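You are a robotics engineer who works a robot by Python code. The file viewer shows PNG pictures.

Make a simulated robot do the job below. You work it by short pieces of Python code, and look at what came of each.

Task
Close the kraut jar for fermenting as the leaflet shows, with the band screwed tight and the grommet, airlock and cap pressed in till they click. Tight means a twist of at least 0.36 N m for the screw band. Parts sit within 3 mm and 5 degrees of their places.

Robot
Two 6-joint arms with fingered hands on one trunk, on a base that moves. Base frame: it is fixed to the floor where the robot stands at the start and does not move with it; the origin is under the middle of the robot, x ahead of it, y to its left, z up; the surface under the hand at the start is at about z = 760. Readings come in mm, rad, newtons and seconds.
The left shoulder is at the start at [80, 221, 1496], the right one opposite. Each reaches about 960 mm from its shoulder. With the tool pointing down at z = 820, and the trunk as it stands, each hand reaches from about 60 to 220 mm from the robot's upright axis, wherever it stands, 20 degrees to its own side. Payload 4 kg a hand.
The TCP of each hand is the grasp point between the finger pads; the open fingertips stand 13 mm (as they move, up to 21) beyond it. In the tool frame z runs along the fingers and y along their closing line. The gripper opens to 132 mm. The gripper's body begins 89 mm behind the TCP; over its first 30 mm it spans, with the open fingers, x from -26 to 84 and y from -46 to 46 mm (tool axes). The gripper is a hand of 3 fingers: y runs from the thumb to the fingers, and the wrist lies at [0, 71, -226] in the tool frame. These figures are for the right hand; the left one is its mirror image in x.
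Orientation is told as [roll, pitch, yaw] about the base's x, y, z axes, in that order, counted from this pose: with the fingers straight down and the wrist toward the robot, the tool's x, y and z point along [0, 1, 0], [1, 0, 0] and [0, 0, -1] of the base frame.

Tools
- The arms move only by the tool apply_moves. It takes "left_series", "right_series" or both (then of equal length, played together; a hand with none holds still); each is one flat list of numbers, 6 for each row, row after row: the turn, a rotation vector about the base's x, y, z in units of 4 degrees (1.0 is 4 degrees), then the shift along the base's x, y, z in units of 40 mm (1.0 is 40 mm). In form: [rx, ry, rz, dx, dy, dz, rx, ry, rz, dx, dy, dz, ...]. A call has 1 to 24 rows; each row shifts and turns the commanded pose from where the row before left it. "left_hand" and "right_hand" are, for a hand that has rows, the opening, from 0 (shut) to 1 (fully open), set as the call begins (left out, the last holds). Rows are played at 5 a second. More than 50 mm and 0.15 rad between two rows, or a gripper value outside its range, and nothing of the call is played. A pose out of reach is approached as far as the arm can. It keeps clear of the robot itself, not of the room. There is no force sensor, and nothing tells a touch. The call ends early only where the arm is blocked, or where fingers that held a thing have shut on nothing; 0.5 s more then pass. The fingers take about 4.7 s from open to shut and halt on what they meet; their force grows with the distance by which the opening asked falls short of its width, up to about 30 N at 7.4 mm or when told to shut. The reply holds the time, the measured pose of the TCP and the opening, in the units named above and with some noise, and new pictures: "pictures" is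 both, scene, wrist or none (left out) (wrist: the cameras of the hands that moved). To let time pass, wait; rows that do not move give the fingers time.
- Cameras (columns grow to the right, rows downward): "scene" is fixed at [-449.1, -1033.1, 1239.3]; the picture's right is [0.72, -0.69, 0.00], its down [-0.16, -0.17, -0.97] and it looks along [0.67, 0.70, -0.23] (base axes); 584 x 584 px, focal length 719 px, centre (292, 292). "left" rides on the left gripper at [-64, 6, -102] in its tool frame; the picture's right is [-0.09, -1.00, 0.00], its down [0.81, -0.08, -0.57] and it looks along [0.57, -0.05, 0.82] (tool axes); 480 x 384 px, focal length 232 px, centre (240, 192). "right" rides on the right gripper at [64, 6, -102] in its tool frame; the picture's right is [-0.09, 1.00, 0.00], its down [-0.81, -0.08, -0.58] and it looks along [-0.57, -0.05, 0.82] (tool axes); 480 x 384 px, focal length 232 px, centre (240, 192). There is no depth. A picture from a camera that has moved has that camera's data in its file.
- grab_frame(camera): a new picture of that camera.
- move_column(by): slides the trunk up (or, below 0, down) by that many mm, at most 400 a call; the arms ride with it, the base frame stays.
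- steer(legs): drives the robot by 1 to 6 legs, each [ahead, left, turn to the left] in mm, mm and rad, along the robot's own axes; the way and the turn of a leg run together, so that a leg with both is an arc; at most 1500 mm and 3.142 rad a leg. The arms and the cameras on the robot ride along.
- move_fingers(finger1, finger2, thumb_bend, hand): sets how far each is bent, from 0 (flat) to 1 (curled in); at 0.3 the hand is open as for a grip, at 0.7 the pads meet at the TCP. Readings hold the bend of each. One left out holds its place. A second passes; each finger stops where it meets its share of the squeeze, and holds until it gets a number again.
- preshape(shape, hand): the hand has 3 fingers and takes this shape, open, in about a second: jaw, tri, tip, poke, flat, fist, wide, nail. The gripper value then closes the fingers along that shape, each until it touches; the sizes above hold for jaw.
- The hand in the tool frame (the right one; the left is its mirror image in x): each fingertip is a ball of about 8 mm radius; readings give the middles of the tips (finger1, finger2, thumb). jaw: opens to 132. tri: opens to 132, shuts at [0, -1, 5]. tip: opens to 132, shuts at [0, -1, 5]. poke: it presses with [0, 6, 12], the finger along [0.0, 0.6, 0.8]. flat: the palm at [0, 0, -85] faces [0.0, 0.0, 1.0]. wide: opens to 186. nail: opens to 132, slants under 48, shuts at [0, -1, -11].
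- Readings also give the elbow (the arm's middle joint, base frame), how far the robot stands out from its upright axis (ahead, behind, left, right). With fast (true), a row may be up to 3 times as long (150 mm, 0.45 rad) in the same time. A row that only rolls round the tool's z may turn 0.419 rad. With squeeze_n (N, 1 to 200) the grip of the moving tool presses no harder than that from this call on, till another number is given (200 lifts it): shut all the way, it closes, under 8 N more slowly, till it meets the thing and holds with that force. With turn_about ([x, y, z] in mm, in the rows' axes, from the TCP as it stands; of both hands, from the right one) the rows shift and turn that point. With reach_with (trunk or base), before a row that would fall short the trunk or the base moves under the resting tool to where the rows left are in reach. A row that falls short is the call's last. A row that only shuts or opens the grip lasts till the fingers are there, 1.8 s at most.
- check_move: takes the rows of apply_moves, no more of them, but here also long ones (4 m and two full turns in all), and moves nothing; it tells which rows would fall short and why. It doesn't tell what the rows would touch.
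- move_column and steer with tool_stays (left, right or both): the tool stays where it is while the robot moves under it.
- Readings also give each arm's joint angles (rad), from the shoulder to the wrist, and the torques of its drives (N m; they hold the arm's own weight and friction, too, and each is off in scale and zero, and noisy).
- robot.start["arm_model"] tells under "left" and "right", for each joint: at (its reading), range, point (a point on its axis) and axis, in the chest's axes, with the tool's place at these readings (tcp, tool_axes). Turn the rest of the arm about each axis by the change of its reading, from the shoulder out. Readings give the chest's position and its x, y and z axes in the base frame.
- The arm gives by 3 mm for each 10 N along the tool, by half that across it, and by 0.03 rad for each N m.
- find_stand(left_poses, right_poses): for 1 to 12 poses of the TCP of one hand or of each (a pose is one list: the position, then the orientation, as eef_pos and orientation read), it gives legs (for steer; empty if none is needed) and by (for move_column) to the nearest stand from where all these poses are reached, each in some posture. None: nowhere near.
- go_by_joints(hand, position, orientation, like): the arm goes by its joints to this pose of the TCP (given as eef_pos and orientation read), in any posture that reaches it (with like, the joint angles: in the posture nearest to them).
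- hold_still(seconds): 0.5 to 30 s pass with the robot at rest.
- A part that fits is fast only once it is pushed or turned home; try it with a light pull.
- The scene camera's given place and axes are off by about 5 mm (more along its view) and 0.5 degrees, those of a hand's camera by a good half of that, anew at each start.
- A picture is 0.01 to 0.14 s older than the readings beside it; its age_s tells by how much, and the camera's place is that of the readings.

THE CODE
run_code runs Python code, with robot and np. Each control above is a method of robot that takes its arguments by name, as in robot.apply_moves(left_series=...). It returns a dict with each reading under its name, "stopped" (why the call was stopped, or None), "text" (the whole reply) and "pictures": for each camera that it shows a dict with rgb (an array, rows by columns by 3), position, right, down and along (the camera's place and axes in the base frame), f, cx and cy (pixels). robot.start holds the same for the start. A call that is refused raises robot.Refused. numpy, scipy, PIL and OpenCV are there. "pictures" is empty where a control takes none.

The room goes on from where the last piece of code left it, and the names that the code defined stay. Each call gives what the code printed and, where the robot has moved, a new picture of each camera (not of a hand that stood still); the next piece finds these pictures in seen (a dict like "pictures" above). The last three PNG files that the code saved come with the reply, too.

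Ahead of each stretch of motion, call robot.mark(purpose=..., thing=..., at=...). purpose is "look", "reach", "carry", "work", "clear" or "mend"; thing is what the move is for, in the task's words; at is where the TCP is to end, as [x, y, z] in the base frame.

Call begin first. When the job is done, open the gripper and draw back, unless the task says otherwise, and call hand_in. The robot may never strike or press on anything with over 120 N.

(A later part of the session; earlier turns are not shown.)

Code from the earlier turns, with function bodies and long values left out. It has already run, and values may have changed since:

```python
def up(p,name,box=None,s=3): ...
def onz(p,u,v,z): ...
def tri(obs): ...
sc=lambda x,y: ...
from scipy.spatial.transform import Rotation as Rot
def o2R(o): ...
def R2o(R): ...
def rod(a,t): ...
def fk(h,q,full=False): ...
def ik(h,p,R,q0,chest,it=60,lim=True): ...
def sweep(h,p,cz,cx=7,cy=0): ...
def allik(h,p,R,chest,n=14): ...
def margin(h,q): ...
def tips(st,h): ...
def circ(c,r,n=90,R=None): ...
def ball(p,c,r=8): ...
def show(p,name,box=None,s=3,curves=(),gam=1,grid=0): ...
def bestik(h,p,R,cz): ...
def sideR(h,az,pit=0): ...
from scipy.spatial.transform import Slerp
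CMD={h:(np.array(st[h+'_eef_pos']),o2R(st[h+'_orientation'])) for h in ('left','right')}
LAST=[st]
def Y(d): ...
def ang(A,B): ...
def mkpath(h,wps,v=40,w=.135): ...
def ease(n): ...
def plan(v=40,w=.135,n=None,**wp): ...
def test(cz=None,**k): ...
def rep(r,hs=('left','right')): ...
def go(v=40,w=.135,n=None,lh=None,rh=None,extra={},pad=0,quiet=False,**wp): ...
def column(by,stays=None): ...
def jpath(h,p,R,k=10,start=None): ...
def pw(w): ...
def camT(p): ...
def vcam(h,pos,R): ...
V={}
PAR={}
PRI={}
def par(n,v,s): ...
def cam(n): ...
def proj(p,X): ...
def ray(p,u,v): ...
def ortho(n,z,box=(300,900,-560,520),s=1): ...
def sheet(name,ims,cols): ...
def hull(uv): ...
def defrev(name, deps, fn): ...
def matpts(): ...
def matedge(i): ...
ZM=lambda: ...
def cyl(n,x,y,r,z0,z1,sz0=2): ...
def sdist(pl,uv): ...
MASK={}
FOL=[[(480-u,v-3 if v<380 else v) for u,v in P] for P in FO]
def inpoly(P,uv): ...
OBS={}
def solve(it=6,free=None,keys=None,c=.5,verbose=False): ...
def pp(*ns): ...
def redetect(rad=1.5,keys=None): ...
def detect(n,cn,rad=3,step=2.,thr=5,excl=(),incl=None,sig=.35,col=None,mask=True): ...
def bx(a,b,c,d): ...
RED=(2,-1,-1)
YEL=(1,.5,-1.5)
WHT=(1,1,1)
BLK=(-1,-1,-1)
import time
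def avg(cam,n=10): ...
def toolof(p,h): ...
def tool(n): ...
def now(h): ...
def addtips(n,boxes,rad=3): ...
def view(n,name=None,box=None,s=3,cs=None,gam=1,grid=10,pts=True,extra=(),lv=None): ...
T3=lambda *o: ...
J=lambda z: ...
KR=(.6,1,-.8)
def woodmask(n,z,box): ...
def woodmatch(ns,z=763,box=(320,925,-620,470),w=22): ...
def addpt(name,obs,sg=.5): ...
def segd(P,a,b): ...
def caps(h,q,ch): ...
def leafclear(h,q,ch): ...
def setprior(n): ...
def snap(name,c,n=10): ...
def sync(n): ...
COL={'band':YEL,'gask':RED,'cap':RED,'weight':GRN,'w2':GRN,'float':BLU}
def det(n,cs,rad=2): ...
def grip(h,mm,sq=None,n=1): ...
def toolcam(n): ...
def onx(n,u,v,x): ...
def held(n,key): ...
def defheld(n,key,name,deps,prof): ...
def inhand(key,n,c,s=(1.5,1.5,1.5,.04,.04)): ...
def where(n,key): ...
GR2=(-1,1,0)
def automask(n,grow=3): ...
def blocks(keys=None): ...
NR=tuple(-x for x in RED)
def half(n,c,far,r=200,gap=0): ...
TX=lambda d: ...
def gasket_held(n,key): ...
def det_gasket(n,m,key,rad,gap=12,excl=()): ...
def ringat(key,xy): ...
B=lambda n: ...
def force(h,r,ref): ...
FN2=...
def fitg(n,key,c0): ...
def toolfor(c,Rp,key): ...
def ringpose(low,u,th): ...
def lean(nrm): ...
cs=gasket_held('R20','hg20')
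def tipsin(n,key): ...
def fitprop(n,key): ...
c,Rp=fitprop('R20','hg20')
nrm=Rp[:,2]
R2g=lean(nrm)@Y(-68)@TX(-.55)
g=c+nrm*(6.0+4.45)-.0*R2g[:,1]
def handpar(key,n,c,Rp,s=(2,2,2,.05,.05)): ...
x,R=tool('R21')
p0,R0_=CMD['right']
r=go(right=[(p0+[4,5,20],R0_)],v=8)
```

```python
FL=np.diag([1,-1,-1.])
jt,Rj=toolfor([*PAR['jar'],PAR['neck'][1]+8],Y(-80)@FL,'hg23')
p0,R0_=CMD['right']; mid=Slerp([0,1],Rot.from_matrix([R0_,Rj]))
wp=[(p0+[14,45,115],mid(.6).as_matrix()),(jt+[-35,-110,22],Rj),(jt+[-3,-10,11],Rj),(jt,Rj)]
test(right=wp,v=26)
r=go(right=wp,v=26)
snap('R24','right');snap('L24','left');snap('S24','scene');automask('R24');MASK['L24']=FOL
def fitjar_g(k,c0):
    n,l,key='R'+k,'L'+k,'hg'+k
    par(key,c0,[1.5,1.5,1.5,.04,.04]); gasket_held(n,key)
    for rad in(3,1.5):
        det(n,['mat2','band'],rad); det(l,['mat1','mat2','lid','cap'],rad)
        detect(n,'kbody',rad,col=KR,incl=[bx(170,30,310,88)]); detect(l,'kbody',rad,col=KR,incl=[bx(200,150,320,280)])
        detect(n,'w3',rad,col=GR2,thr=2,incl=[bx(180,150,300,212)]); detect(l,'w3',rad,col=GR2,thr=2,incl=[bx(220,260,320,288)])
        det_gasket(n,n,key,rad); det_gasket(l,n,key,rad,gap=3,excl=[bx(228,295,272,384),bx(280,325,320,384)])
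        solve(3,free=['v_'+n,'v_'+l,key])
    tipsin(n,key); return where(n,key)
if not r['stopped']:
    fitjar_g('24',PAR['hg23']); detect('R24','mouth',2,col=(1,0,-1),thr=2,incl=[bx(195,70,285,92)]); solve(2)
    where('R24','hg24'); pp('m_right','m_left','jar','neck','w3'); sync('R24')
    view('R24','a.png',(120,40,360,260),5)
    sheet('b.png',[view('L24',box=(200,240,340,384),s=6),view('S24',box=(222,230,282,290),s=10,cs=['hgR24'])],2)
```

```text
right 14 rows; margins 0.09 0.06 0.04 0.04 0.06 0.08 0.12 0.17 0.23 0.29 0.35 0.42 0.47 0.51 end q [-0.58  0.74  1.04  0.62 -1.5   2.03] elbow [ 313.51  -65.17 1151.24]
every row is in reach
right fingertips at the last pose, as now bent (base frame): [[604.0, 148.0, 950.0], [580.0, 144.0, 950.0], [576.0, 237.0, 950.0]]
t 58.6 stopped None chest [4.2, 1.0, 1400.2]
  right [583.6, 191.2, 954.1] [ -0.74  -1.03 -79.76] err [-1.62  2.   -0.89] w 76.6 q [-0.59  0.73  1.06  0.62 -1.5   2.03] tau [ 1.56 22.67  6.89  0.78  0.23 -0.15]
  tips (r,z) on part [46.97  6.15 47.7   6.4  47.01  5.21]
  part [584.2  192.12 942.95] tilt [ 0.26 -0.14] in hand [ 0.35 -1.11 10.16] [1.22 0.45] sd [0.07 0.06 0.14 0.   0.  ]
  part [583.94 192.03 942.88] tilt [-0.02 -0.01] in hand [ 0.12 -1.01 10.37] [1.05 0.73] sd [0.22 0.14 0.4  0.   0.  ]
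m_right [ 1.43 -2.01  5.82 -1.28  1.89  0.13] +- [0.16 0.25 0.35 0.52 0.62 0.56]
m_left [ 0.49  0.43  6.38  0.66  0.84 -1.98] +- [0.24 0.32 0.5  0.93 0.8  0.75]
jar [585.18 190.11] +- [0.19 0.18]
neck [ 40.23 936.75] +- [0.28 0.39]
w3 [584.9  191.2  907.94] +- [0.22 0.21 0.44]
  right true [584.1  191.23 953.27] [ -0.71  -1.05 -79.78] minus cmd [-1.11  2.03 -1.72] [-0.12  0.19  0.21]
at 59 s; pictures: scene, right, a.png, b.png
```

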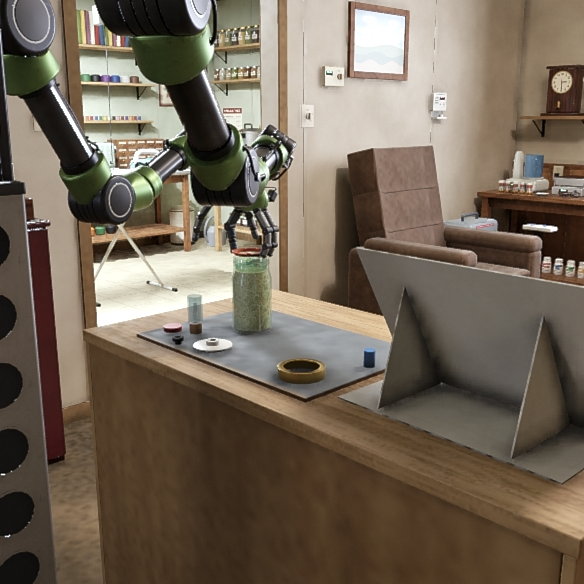

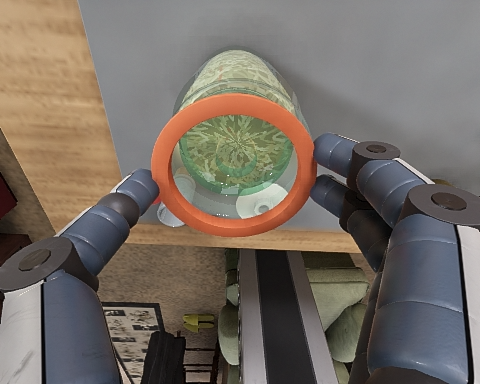

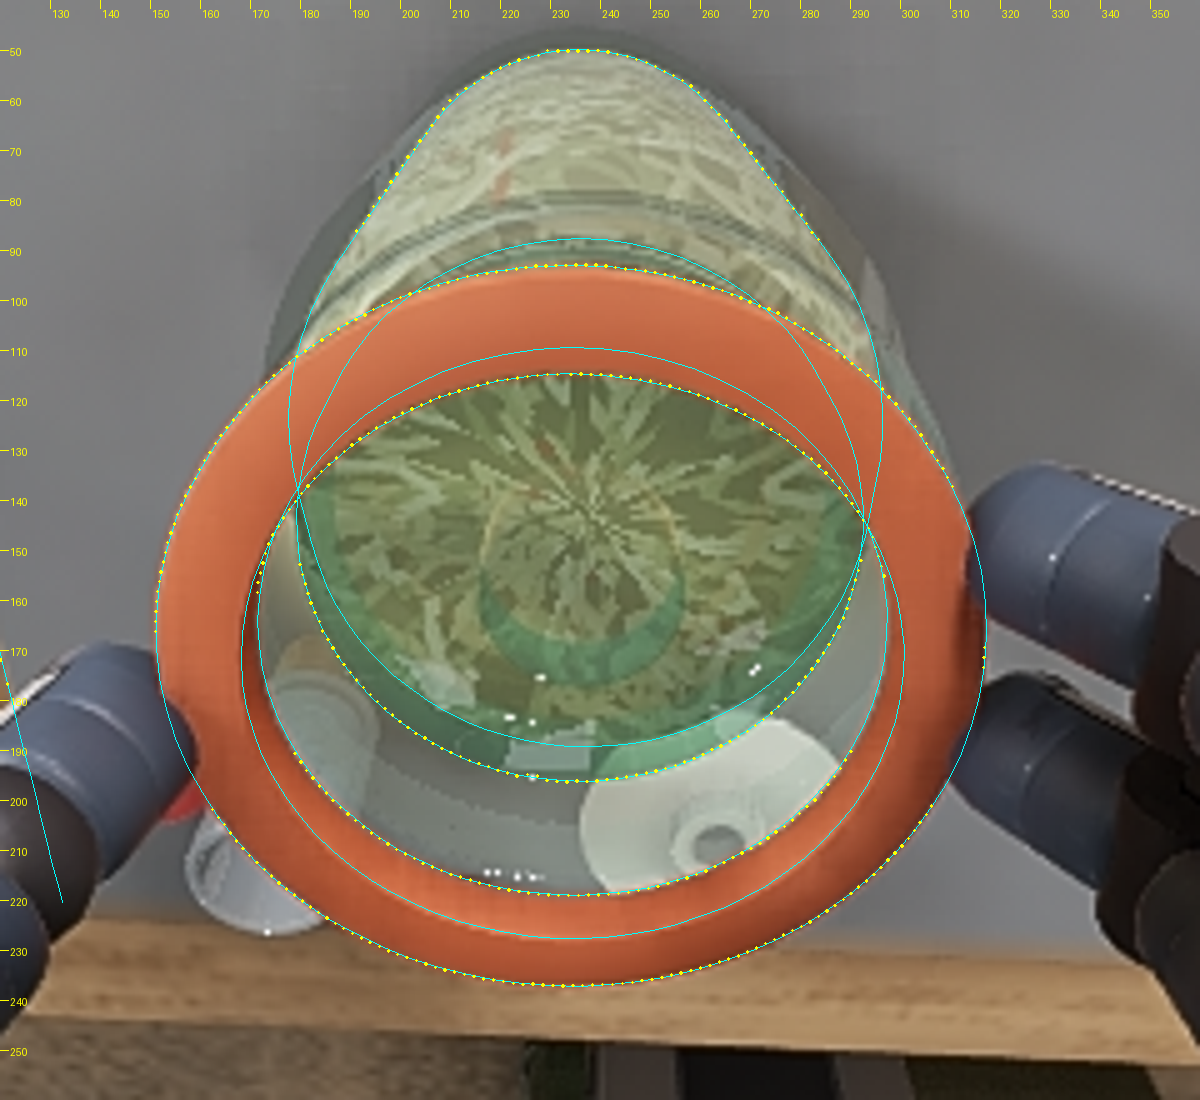

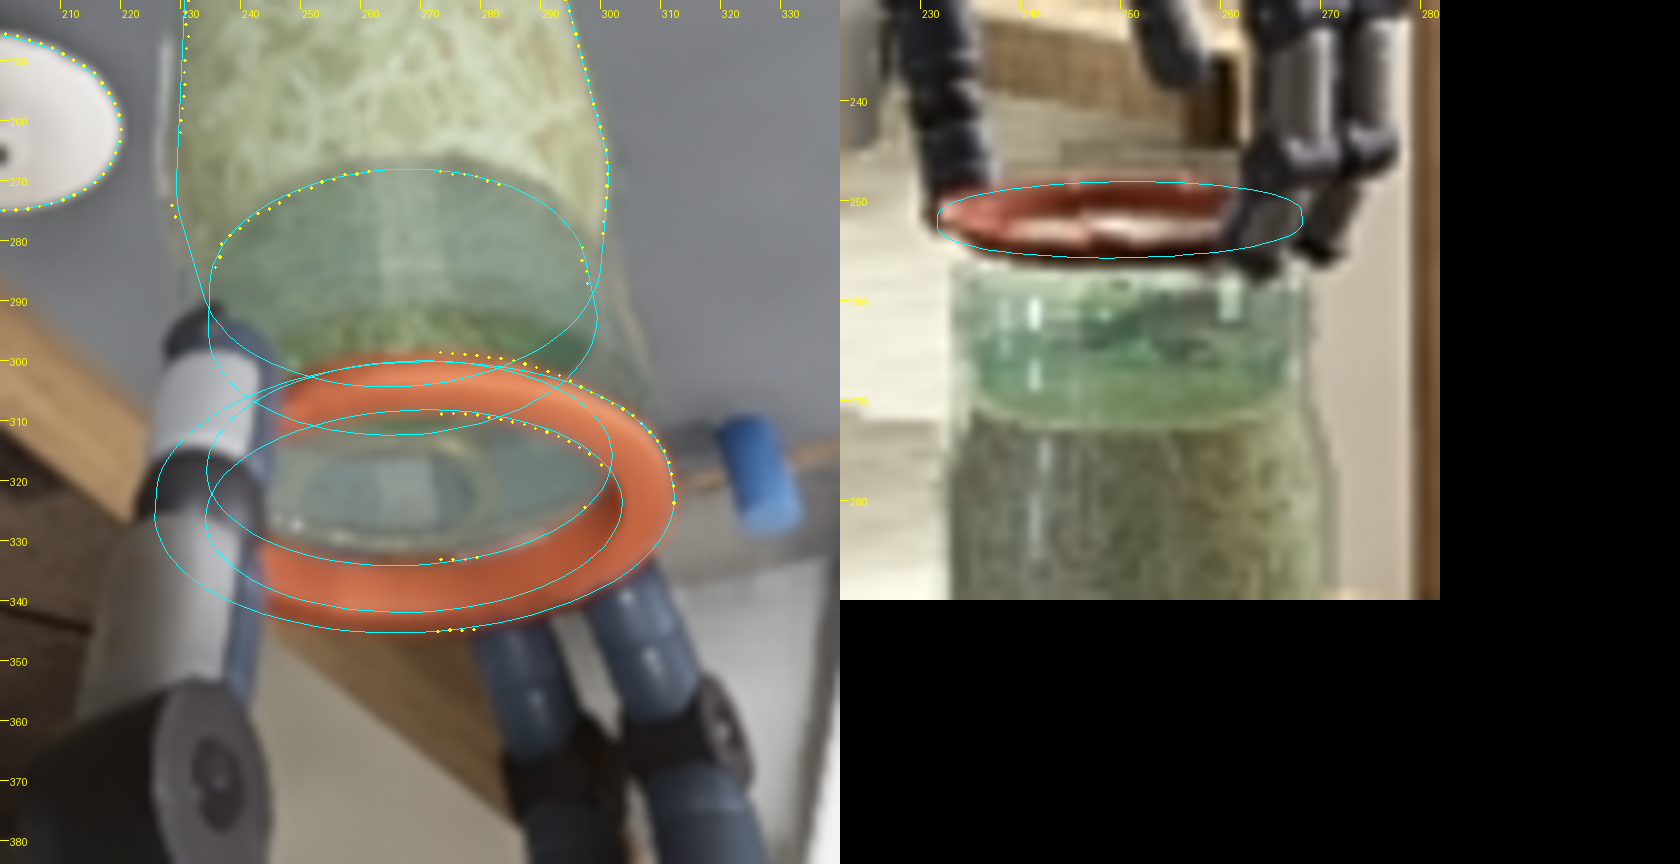

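```python
def step(h,d,n=2,**k): return go(**{h:[(CMD[h][0]+np.array(d,float),CMD[h][1])]},n=n,**k)
c,_=held('R24','hg24')
r=step('right',np.r_[PAR['jar'],938]-c); ref=r
snap('R25','right');snap('L25','left');automask('R25');MASK['L25']=FOL
c,_=fitjar_g('25',PAR['hg24'])
if np.linalg.norm(c[:2]-PAR['jar'])<.9:
    d=np.r_[PAR['jar'],933.6]-c; p0,R0_=CMD['right']
    r=go(right=[(p0+[d[0],d[1],-1],R0_),(p0+d,R0_)],n=3); force('right',r,ref)
    snap('R26','right');snap('L26','left');snap('S26','scene');automask('R26');MASK['L26']=FOL
    c,_=fitjar_g('26',PAR['hg25'])
    view('R26','a.png',(120,40,360,260),4)
    sheet('b.png',[view('L26',box=(200,240,340,384),s=6),view('S26',box=(222,230,282,290),s=10,cs=['hgR26'])],2)
```

```text
t 59.4 stopped None chest [4.3, 1.0, 1400.2]
  right [586.0, 189.6, 948.5] [ -0.63  -0.92 -79.76] err [0.66 0.29 0.11] w 76.6 q [-0.59  0.72  1.05  0.62 -1.49  2.02] tau [ 2.53 23.31  6.5   0.73  0.25 -0.16]
  tips (r,z) on part [46.89  6.24 47.51  6.63 47.15  5.06]
  part [585.54 190.41 938.75] tilt [-0.09 -0.54] in hand [ 0.16 -0.99 10.18] [1.41 0.78] sd [0.07 0.06 0.13 0.   0.  ]
t 61.0 stopped None chest [4.2, 1.3, 1400.2]
  right [584.1, 187.8, 943.1] [ -0.4   -0.8  -79.87] err [-0.88 -1.21 -0.14] w 76.3 q [-0.58  0.72  1.05  0.62 -1.48  2.01] tau [ 2.7  21.08  5.92  0.53 -0.19  0.09]
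  force on hand about [1.42 1.71 0.83] dtau [ 0.17 -2.23 -0.58 -0.2  -0.44  0.25]
  tips (r,z) on part [47.16  5.99 47.81  6.4  46.86  5.2 ]
  part [584.61 189.8  933.13] tilt [-0.42 -0.45] in hand [ 0.22 -1.26 10.12] [1.18 0.87] sd [0.07 0.05 0.13 0.   0.  ]
at 61 s; pictures: scene, right, a.png, b.png
```

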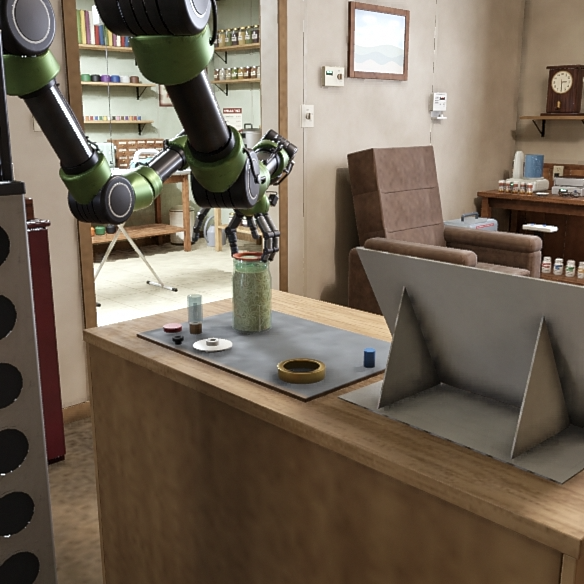

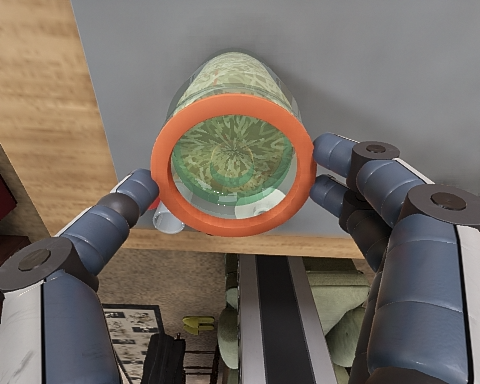

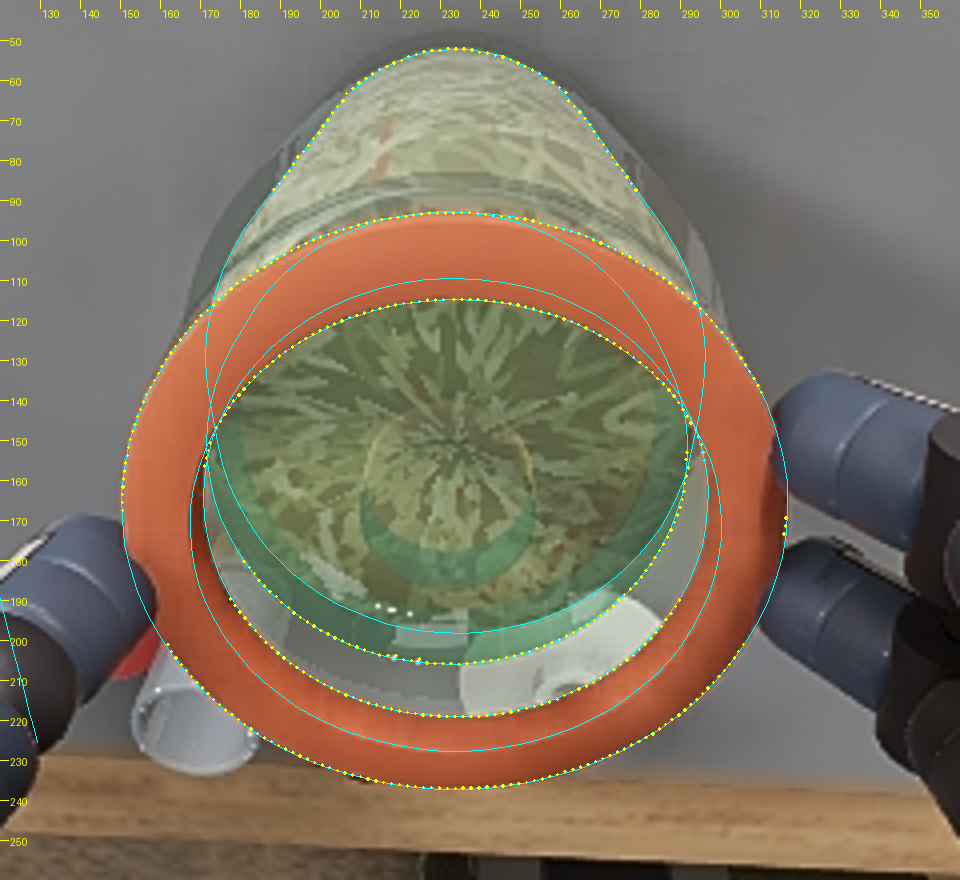

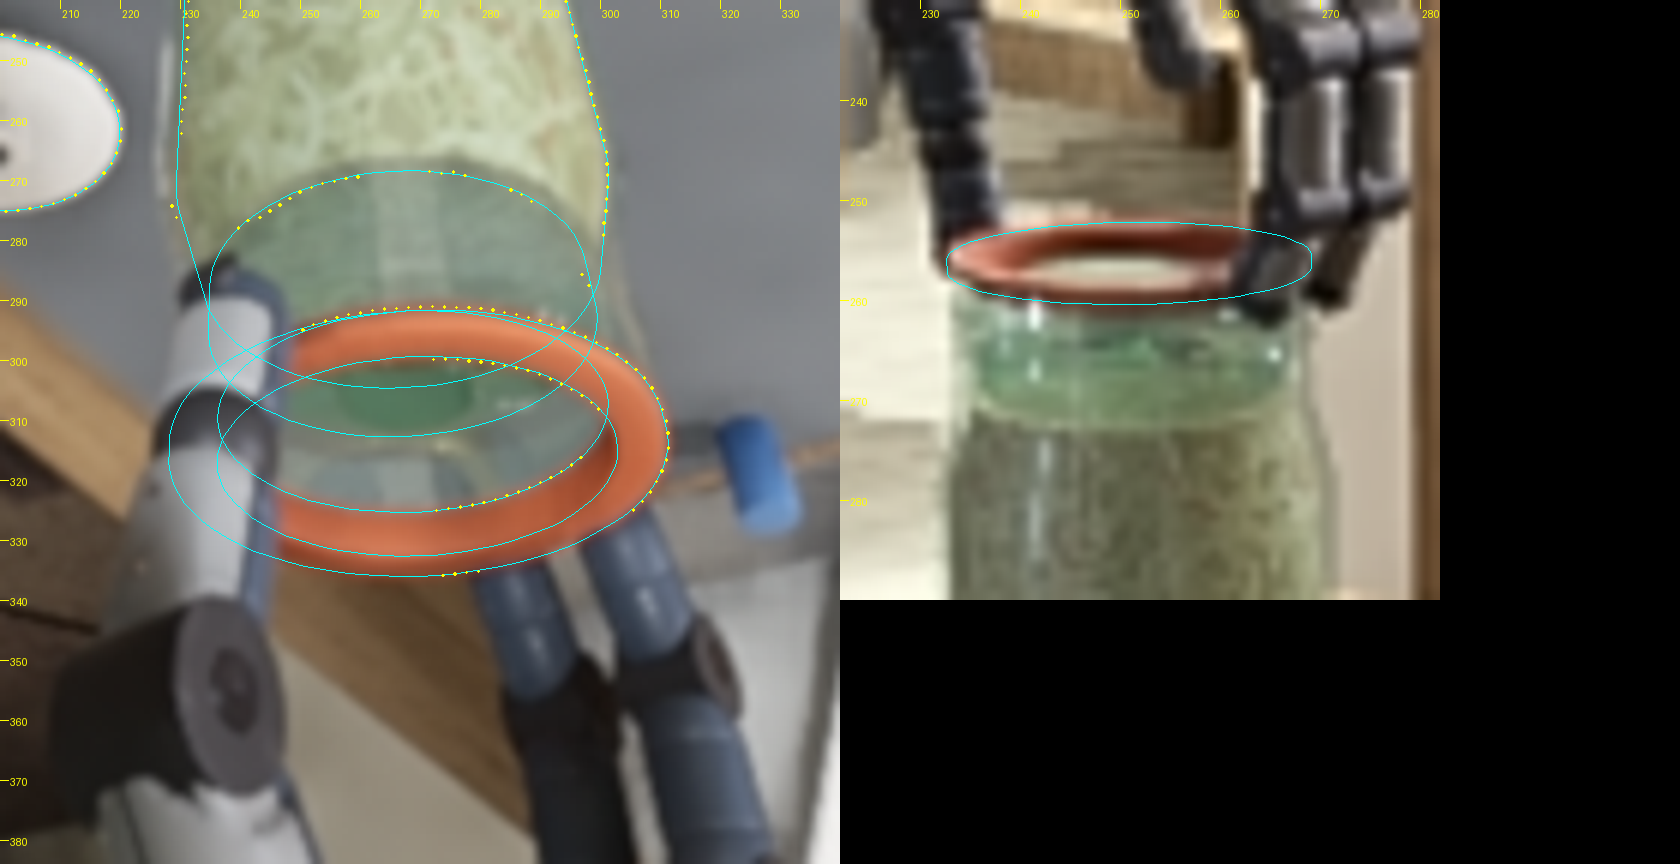

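```python
sync('R26')
robot.mark(purpose='clear',thing='gasket',at=(CMD['right'][0]+[0,0,35]).tolist())
r=grip('right',90)
p0,R0_=CMD['right']
r=go(right=[(p0+[0,0,18],R0_),(p0+[-5,-4,38],Y(-84))],v=14)
snap('R27','right');snap('L27','left');snap('S27','scene');automask('R27');MASK['L27']=FOL
par('g3',[*PAR['jar'],932,0,0],[2,2,2,.05,.05])
def posed(key):
    v=PAR[key]; return v[:3],Rot.from_rotvec([v[3],v[4],0]).as_matrix()
def defposed(name,key,deps,prof):
    def f():
        c,Rp=posed(key); return [(c+Rp[:,2]*z,r,Rp) for r,z in prof()]
    defrev(name,[key]+deps,f)
defposed('g3','g3',['gask'],lambda: [(PAR['gask'][2],PAR['gask'][k]) for k in(3,4)]); COL['g3']=RED
defposed('g3t','g3',['gask','gin'],lambda: [(PAR['gin'][0],PAR['gask'][4])]); defposed('g3b','g3',['gin'],lambda: [(PAR['gin'][0],0)])
for rad in(3,1.5):
    det('R27',['mat2','band','g3','lid'],rad); det('L27',['mat1','mat2','lid','cap','g3'],rad); det('S27',['g3'],1.5)
    detect('R27','kbody',rad,col=KR,incl=[bx(170,30,310,66)]); detect('L27','kbody',rad,col=KR,incl=[bx(200,150,320,280)])
    for n,gp in(('R27',12),('L27',3)):
        detect(n,'g3t',rad,col=NR,incl=[half(n,J(936),0,gap=gp)]); detect(n,'g3b',rad,col=NR,incl=[half(n,J(936),1,gap=gp)])
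    solve(3,free=['v_R27','v_L27','g3'])
pp('g3'); print(np.degrees(PAR['g3'][3:])); sync('R27')
for rad in(2,1.5):
    for n in('S0','L2','L3','R27'): detect(n,'hole',rad,col=BLK)
    detect('R12','hole',rad,col=BLK,incl=[[(120,180),(160,180),(147,194),(125,200)]],mask=False); detect('R12','lid',rad,incl=[[(80,130),(200,130),(175,166),(105,208),(80,208)]],mask=False); detect('R12','band',rad,col=YEL); detect('R12','g2',rad,col=RED,incl=[bx(170,60,310,135)])
    detect('R13','hole',rad,col=BLK,incl=[bx(121,226,130,237)],mask=False,step=1); detect('R13','bosst',rad,col=WHT,incl=[bx(127,225,140,234)],mask=False,step=1); detect('R13','boss',rad,col=BLK,incl=[bx(132,214,142,228)],mask=False,step=1)
    detect('S0','boss',rad,col=BLK,incl=[bx(200,342,225,350)],step=1); detect('S0','bosst',rad,col=WHT,incl=[bx(208,340.5,217,350)],step=1)
    solve(3,free=['boss','lid','v_R12'])
pp('boss','lid')
view('R27','a.png',(120,30,360,250),5)
sheet('b.png',[view('L27',box=(160,220,340,384),s=5),view('S27',box=(222,230,282,290),s=10)],2)
```

```text
right true [584.66 188.67 943.26] [ -0.38  -0.81 -79.86] minus cmd [-0.33 -0.34  0.02] [ 0.29 -0.29 -0.08]
t 62.4 stopped None chest [4.2, 1.1, 1400.2]
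  right [582.4, 187.1, 944.0] [ -0.4   -0.92 -79.87] err [-2.26 -1.57  0.74] w 90.0 q [-0.58  0.71  1.05  0.62 -1.48  2.01] tau [ 2.39 23.12  6.41  0.68  0.17 -0.09]
  tips [[12.8, 52.6, 5.7], [-11.9, 52.3, 5.1], [-0.4, -54.1, 5.3]] [0.43, 0.43, 0.43]
t 63.5 stopped None chest [4.2, 1.0, 1400.2]
  right [578.8, 185.7, 982.0] [ -0.06   0.11 -84.  ] err [-0.86  1.03  0.74] w 90.0 q [-0.58  0.69  1.21  0.61 -1.53  2.14] tau [ 2.25 21.69  6.65  0.66  0.14 -0.03]
g3 [584.49 189.4  932.66   0.01  -0.  ] +- [0.13 0.16 0.15 0.   0.  ]
[ 0.42 -0.24]
  right true [579.07 185.3  981.72] [ -0.12   0.1  -83.98] minus cmd [-0.59  0.62  0.45] [0.09 0.13 0.02]
boss [13.59 17.3   7.88] +- [0.09 0.1  0.07]
lid [430.71 137.44  41.16   6.03   7.78] +- [0.05 0.06 0.06 0.07 0.09]
at 64 s; pictures: scene, right, a.png, b.png
```

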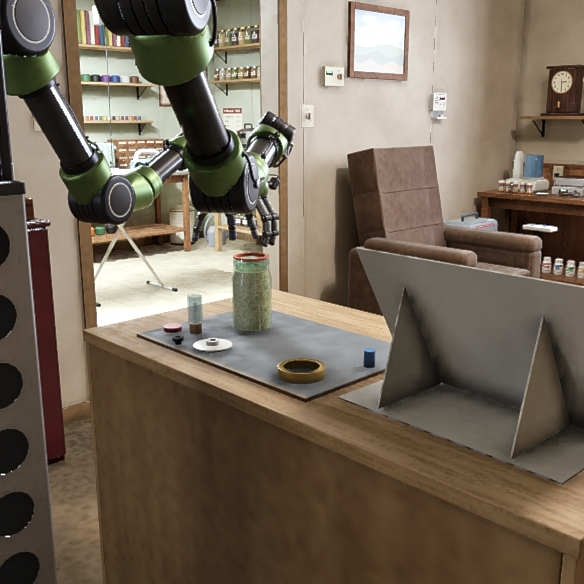

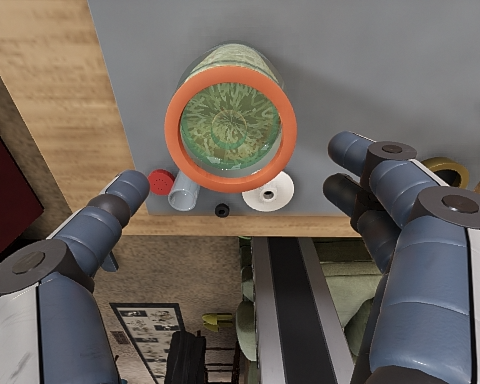

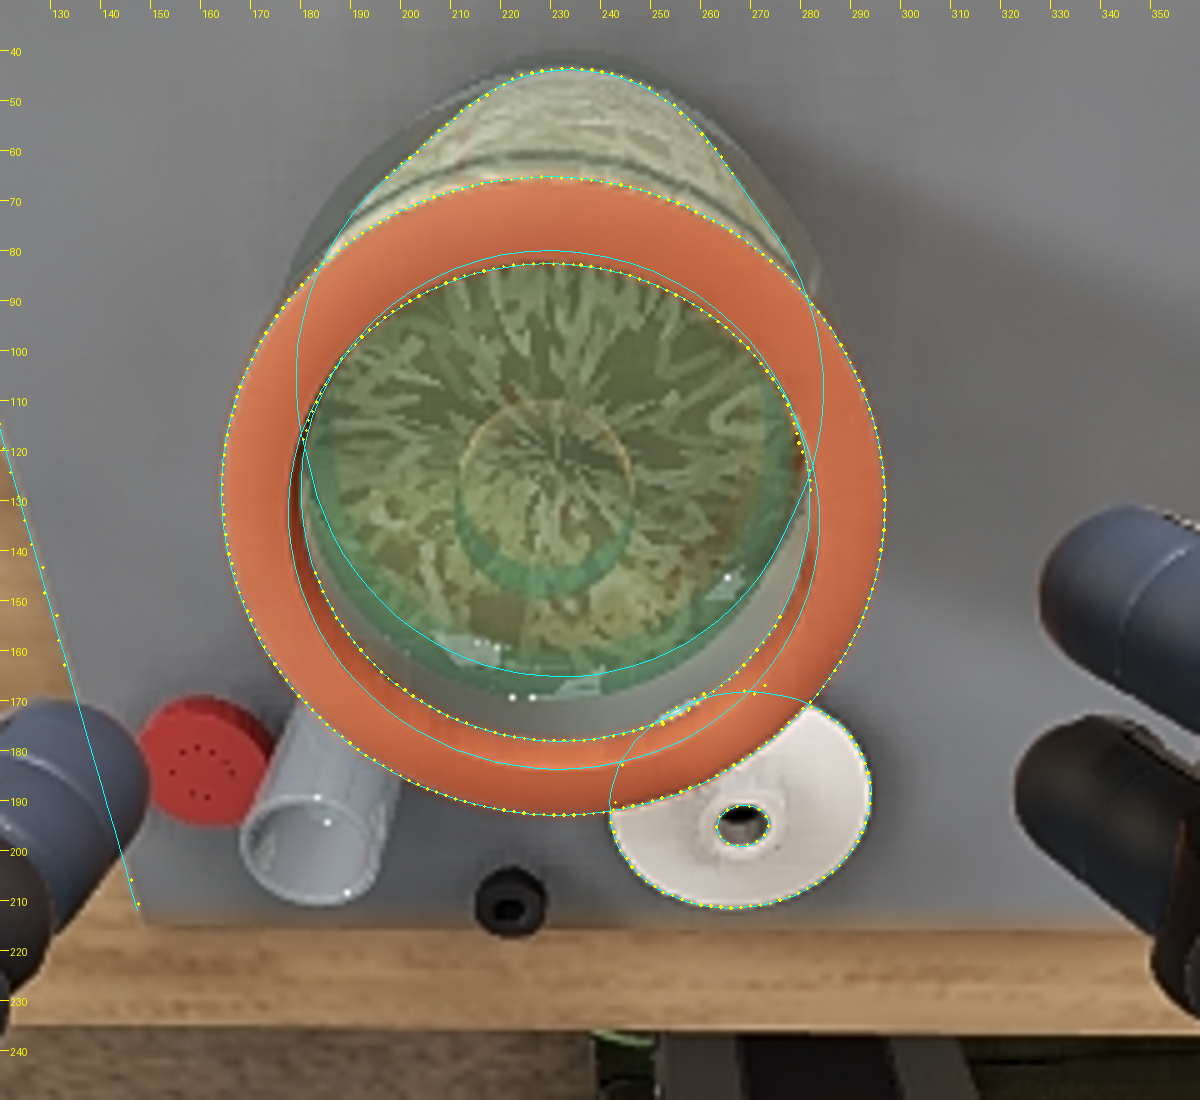

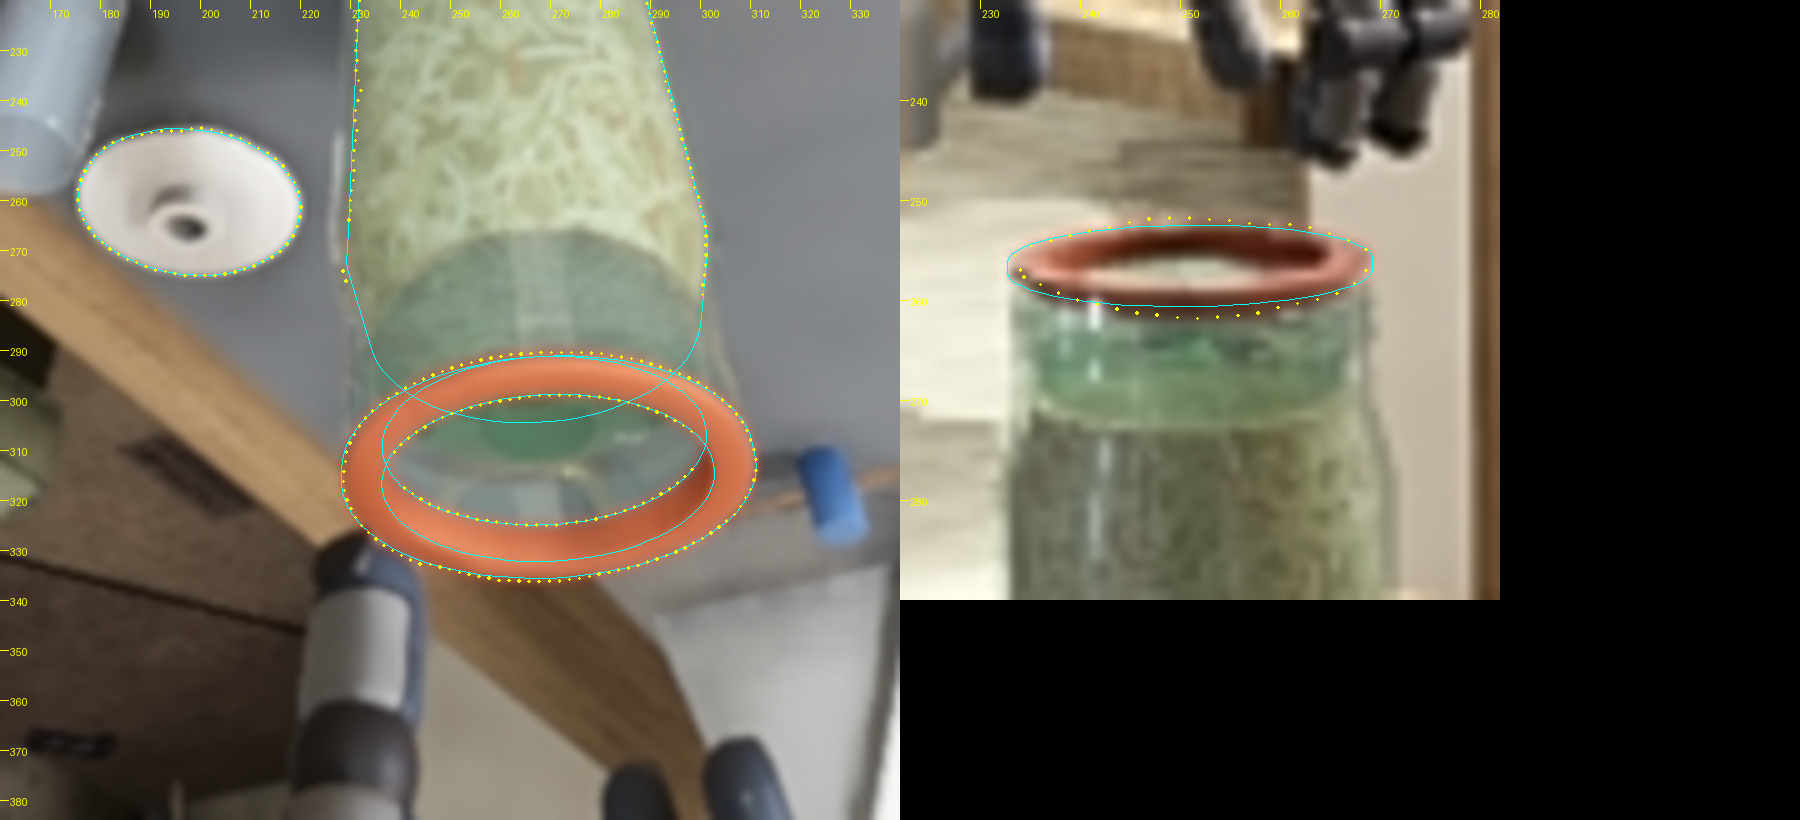

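```python
detect('R27','lid',1.5,excl=[[(230,160),(290,160),(284,174),(240,196)]]); del OBS[('S27','g3')]
Rl=Y(-112); g=np.r_[PAR['lid'][:2]-1.5*Rl[:2,1],811]
wp=[(np.array([495,152,972]),Y(-100)),(g+[10,2,75],Y(-110)),(g,Rl)]
test(right=wp,v=28)
robot.mark(purpose='reach',thing='lid',at=[*g[:2],791])
r=go(right=wp,v=28,rh=36)
snap('R28','right');snap('S28','scene');automask('R28')
for rad in(3,1.5):
    det('R28',['mat3','lid'],rad); detect('R28','hole',rad,col=BLK,incl=[half('R28',[*PAR['lid'][:2],787],0)]); solve(3,free=['v_R28'])
pp('lid'); sync('R28')
view('R28','a.png',None,3,cs=['lid','hole','boss','bosst','mat3'])
view('R28','b.png',(160,70,320,220),7,cs=[],lv=(100,240))
```

```text
right 11 rows; margins 0.46 0.46 0.46 0.48 0.45 0.41 0.37 0.36 0.36 0.37 0.37 end q [-0.73  0.15  1.55  0.33 -1.08  2.63] elbow [ 149.47 -157.3  1035.78]
every row is in reach
right fingertips at the last pose, as now bent (base frame): [[423.0, 84.0, 807.0], [401.0, 93.0, 807.0], [452.0, 187.0, 808.0]]
t 66.9 stopped None chest [2.6, 2.1, 1401.6]
  right [432.1, 138.3, 812.7] [  -0.29   -0.29 -112.07] err [ 0.83 -0.53  1.7 ] w 37.1 q [-0.73  0.15  1.54  0.33 -1.07  2.63] tau [ 2.02 14.41  6.7   0.5   0.36 -0.07]
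lid [430.71 137.44  41.16   6.03   7.78] +- [0.05 0.06 0.06 0.07 0.09]
  right true [432.28 138.45 812.06] [  -0.18   -0.33 -112.07] minus cmd [ 1.01 -0.38  1.06] [-0.24  0.29 -0.07]
at 67 s; pictures: scene, right, a.png, b.png
```

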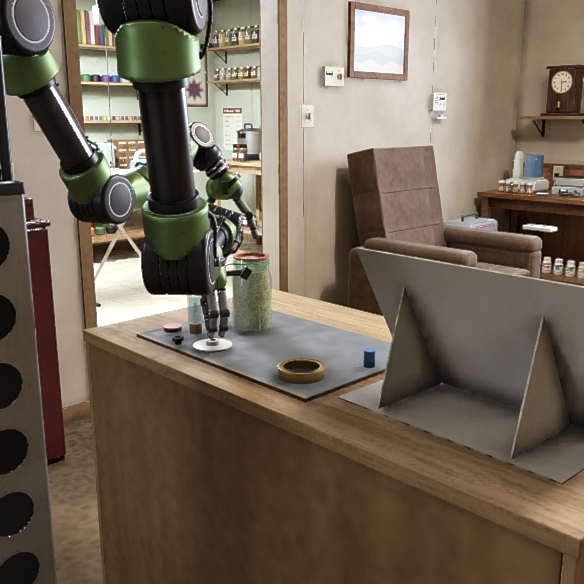

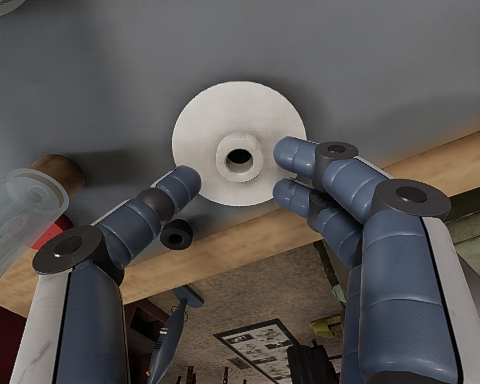

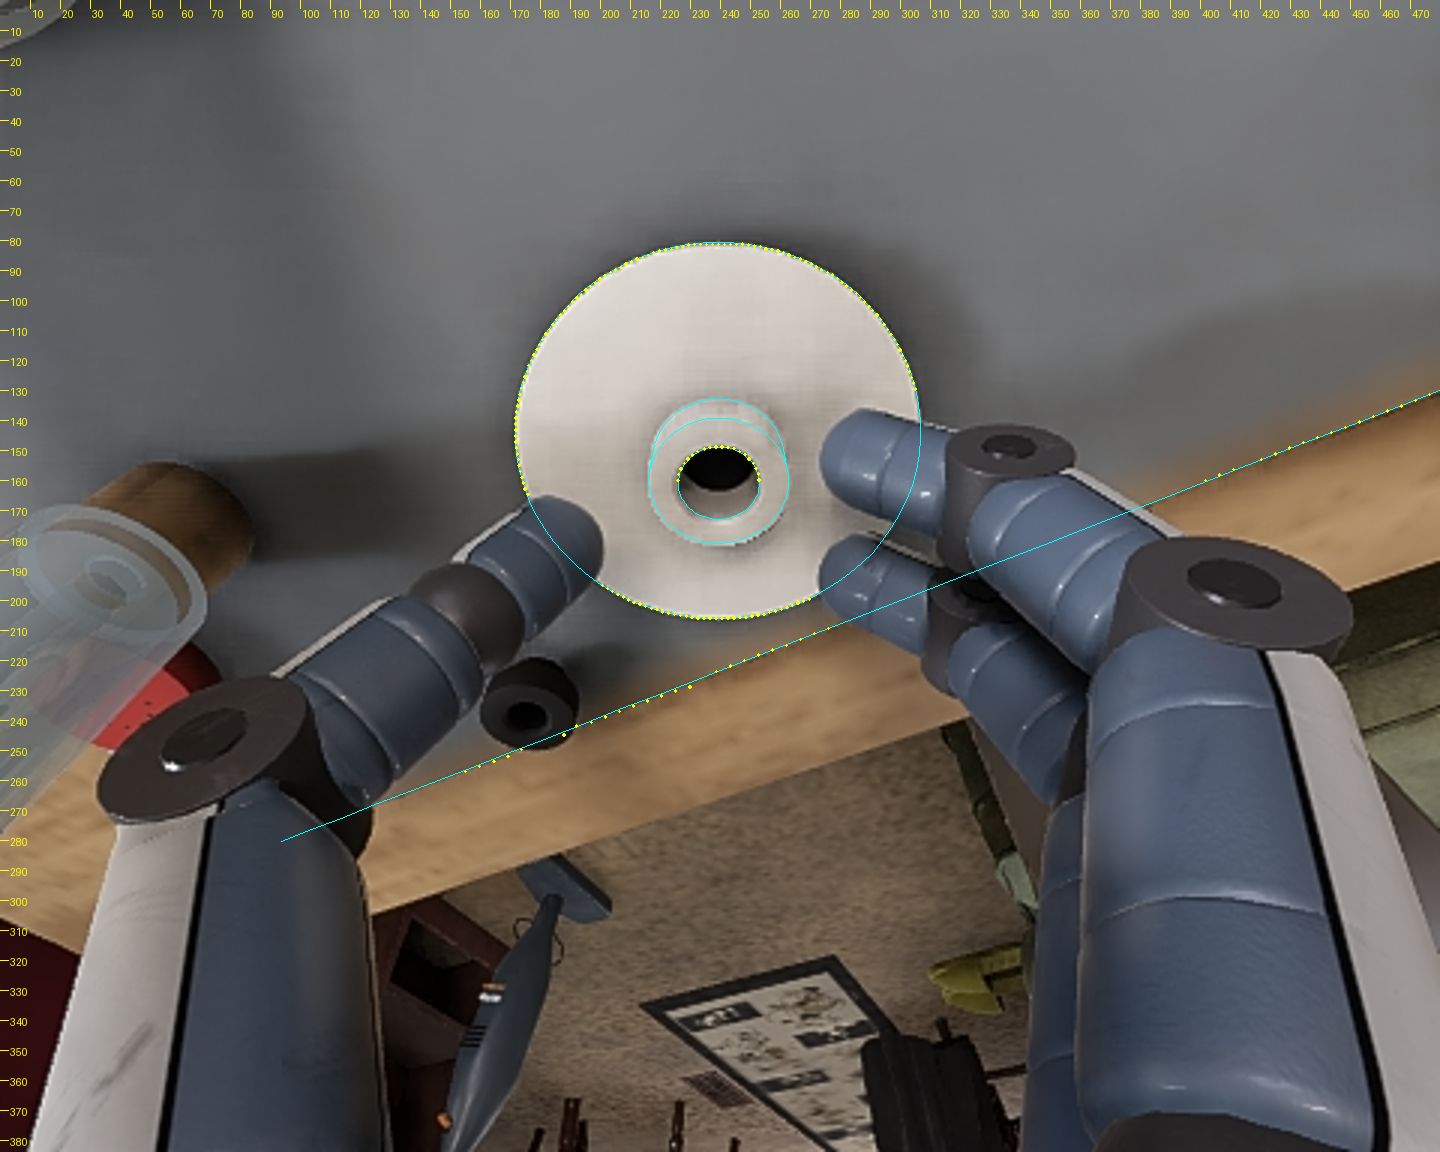

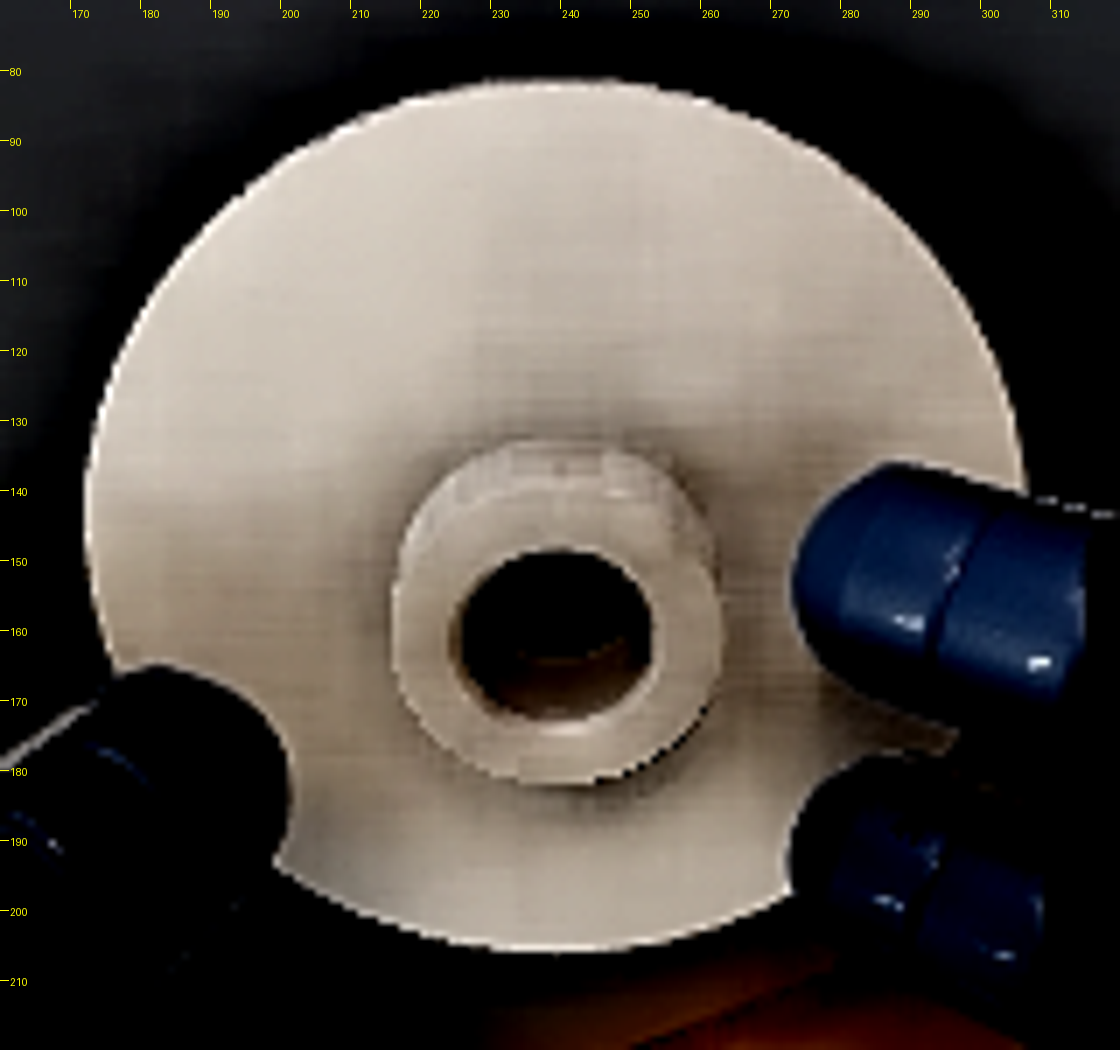

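```python
ref=LAST[0]
g=np.r_[PAR['lid'][:2]-1.6*Rl[:2,1],789.8]
r=go(right=[(g+[0,0,8],Rl),(g,Rl)],v=7); force('right',r,ref)
def lid_held(n,key):
    defheld(n,key,'hl',['lid'],lambda: [(PAR['lid'][2],PAR['lid'][k]) for k in(3,4)])
    defheld(n,key,'hlh',['boss'],lambda: [(PAR['boss'][2],PAR['boss'][1])])
def fitlid(n,key,fixed=('mat3',)):
    lid_held(n,key)
    for rad in(3,1.5):
        det(n,fixed,rad); detect(n,'hl'+n,rad,col=WHT); detect(n,'hlh'+n,rad,col=BLK,incl=[half(n,held(n,key)[0]+[0,0,17],0)]); solve(3,free=['v_'+n,key])
    tipsin(n,key); return where(n,key)
snap('R29','right');automask('R29'); inhand('hl29','R29',[*PAR['lid'][:2],ZM()]); c,_=fitlid('R29','hl29')
if np.linalg.norm(c[:2]-PAR['lid'][:2])<2 and PAR['hl29'][2]<21.6 and len(OBS[('R29','hlR29')][0])>100:
    r=grip('right',0,5); time.sleep(.7); force('right',r,ref)
    snap('R30','right');automask('R30'); par('hl30',PAR['hl29'],(2,2,2,.05,.05)); fitlid('R30','hl30')
    robot.mark(purpose='carry',thing='lid',at=[*PAR['jar'],955])
    r=step('right',[0,0,10])
    snap('R31','right');automask('R31'); par('hl31',PAR['hl30'],(2,2,2,.05,.05)); fitlid('R31','hl31'); snap('S31','scene')
    view('R31','a.png',(110,70,390,270),4); view('S31','b.png',(175,300,255,370),12,cs=['hlR31'])
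```

```text
t 68.1 stopped None chest [2.5, 2.0, 1401.6]
  right [432.1, 140.1, 791.6] [  -0.11    0.17 -112.19] err [0.79 1.18 1.8 ] w 37.1 q [-0.74  0.15  1.48  0.34 -1.    2.6 ] tau [ 2.28 12.88  6.02  0.53  0.4  -0.17]
  force on hand about [-0.53 -0.8   2.42] dtau [ 0.26 -1.53 -0.68  0.03  0.04 -0.1 ]
hl29 [ 0.03  3.07 21.51 -0.    0.  ]
  tips (r,z) on part [28.23 17.31 25.73 17.25 28.99 18.3 ]
  part [430.51 138.31 768.9 ] tilt [ 0.29 -0.13] in hand [-0.73  2.41 22.2 ] [-0.1  -0.26] sd [0.11 0.09 0.19 0.01 0.  ]
at 68 s; pictures: scene, right
```

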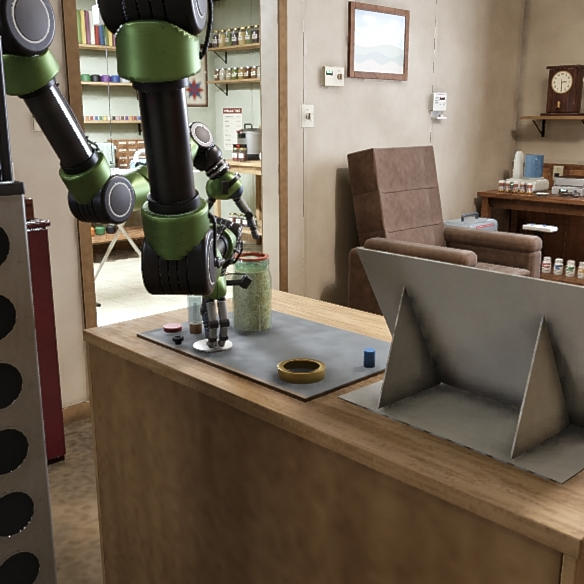

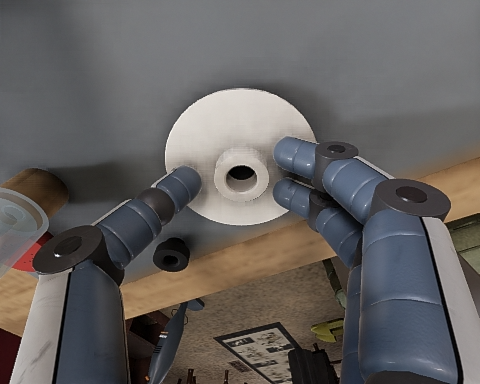

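```python
par('lidt',[41],[1.])
defrev('lidt',['lid','lidt','mat'],lambda: [([*PAR['lid'][:2],ZM()+PAR['lid'][4]],PAR['lidt'][0])])
for k in [k for k in OBS if k[0]=='R29' and k[1][:2]=='hl']+[('R28','lid')]: del OBS[k]
PAR['boss'][1]=17.7
for rad in(2.5,1.5):
    for n in('R28','R29'):
        cc=[*PAR['lid'][:2],787]
        detect(n,'lidt',rad,col=WHT); detect(n,'hole',rad,col=BLK,incl=[half(n,cc,0)]); detect(n,'bosst',1.5,col=WHT,thr=2,incl=[half(n,cc,1)]); detect(n,'boss',1.5,col=WHT,thr=2,incl=[half(n,cc,0,gap=12)])
    solve(3,free=['v_R28','v_R29','lidt','boss','lid'])
pp('lid','lidt','boss'); print(tool('R28')[0],tool('R29')[0],(PAR['v_R29']-PRI['v_R29'][0])/PRI['v_R29'][1],LAST[0]['right_fingertips'])
x,R=tool('R29')
view('R29','a.png',(150,75,340,240),7,extra=[ball(cam('R29'),x+R@t,8.3) for t in LAST[0]['right_fingertips']])
snap('S29','scene'); snap('L29','left')
sheet('b.png',[view('S29',box=(185,315,240,360),s=14,cs=['lid'],extra=[ball(cam('S29'),x+R@t,8.3) for t in LAST[0]['right_fingertips']]),view('L29',box=(165,230,230,300),s=10,cs=[])],2)
```

```text
lid [430.76 137.48  41.11   6.     7.87] +- [0.04 0.06 0.05 0.06 0.08]
lidt [41.] +- [0.09]
boss [13.86 17.52  8.  ] +- [0.04 0.08 0.04]
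[432.16 138.56 811.66] [431.87 139.65 791.03] [-0.08 -1.06 -0.52 -0.58 -0.41 -0.28] [[12.8, 27.2, 4.7], [-11.3, 25.8, 5.1], [0.2, -26.6, 4.0]]
at 68 s; pictures: a.png, b.png
```

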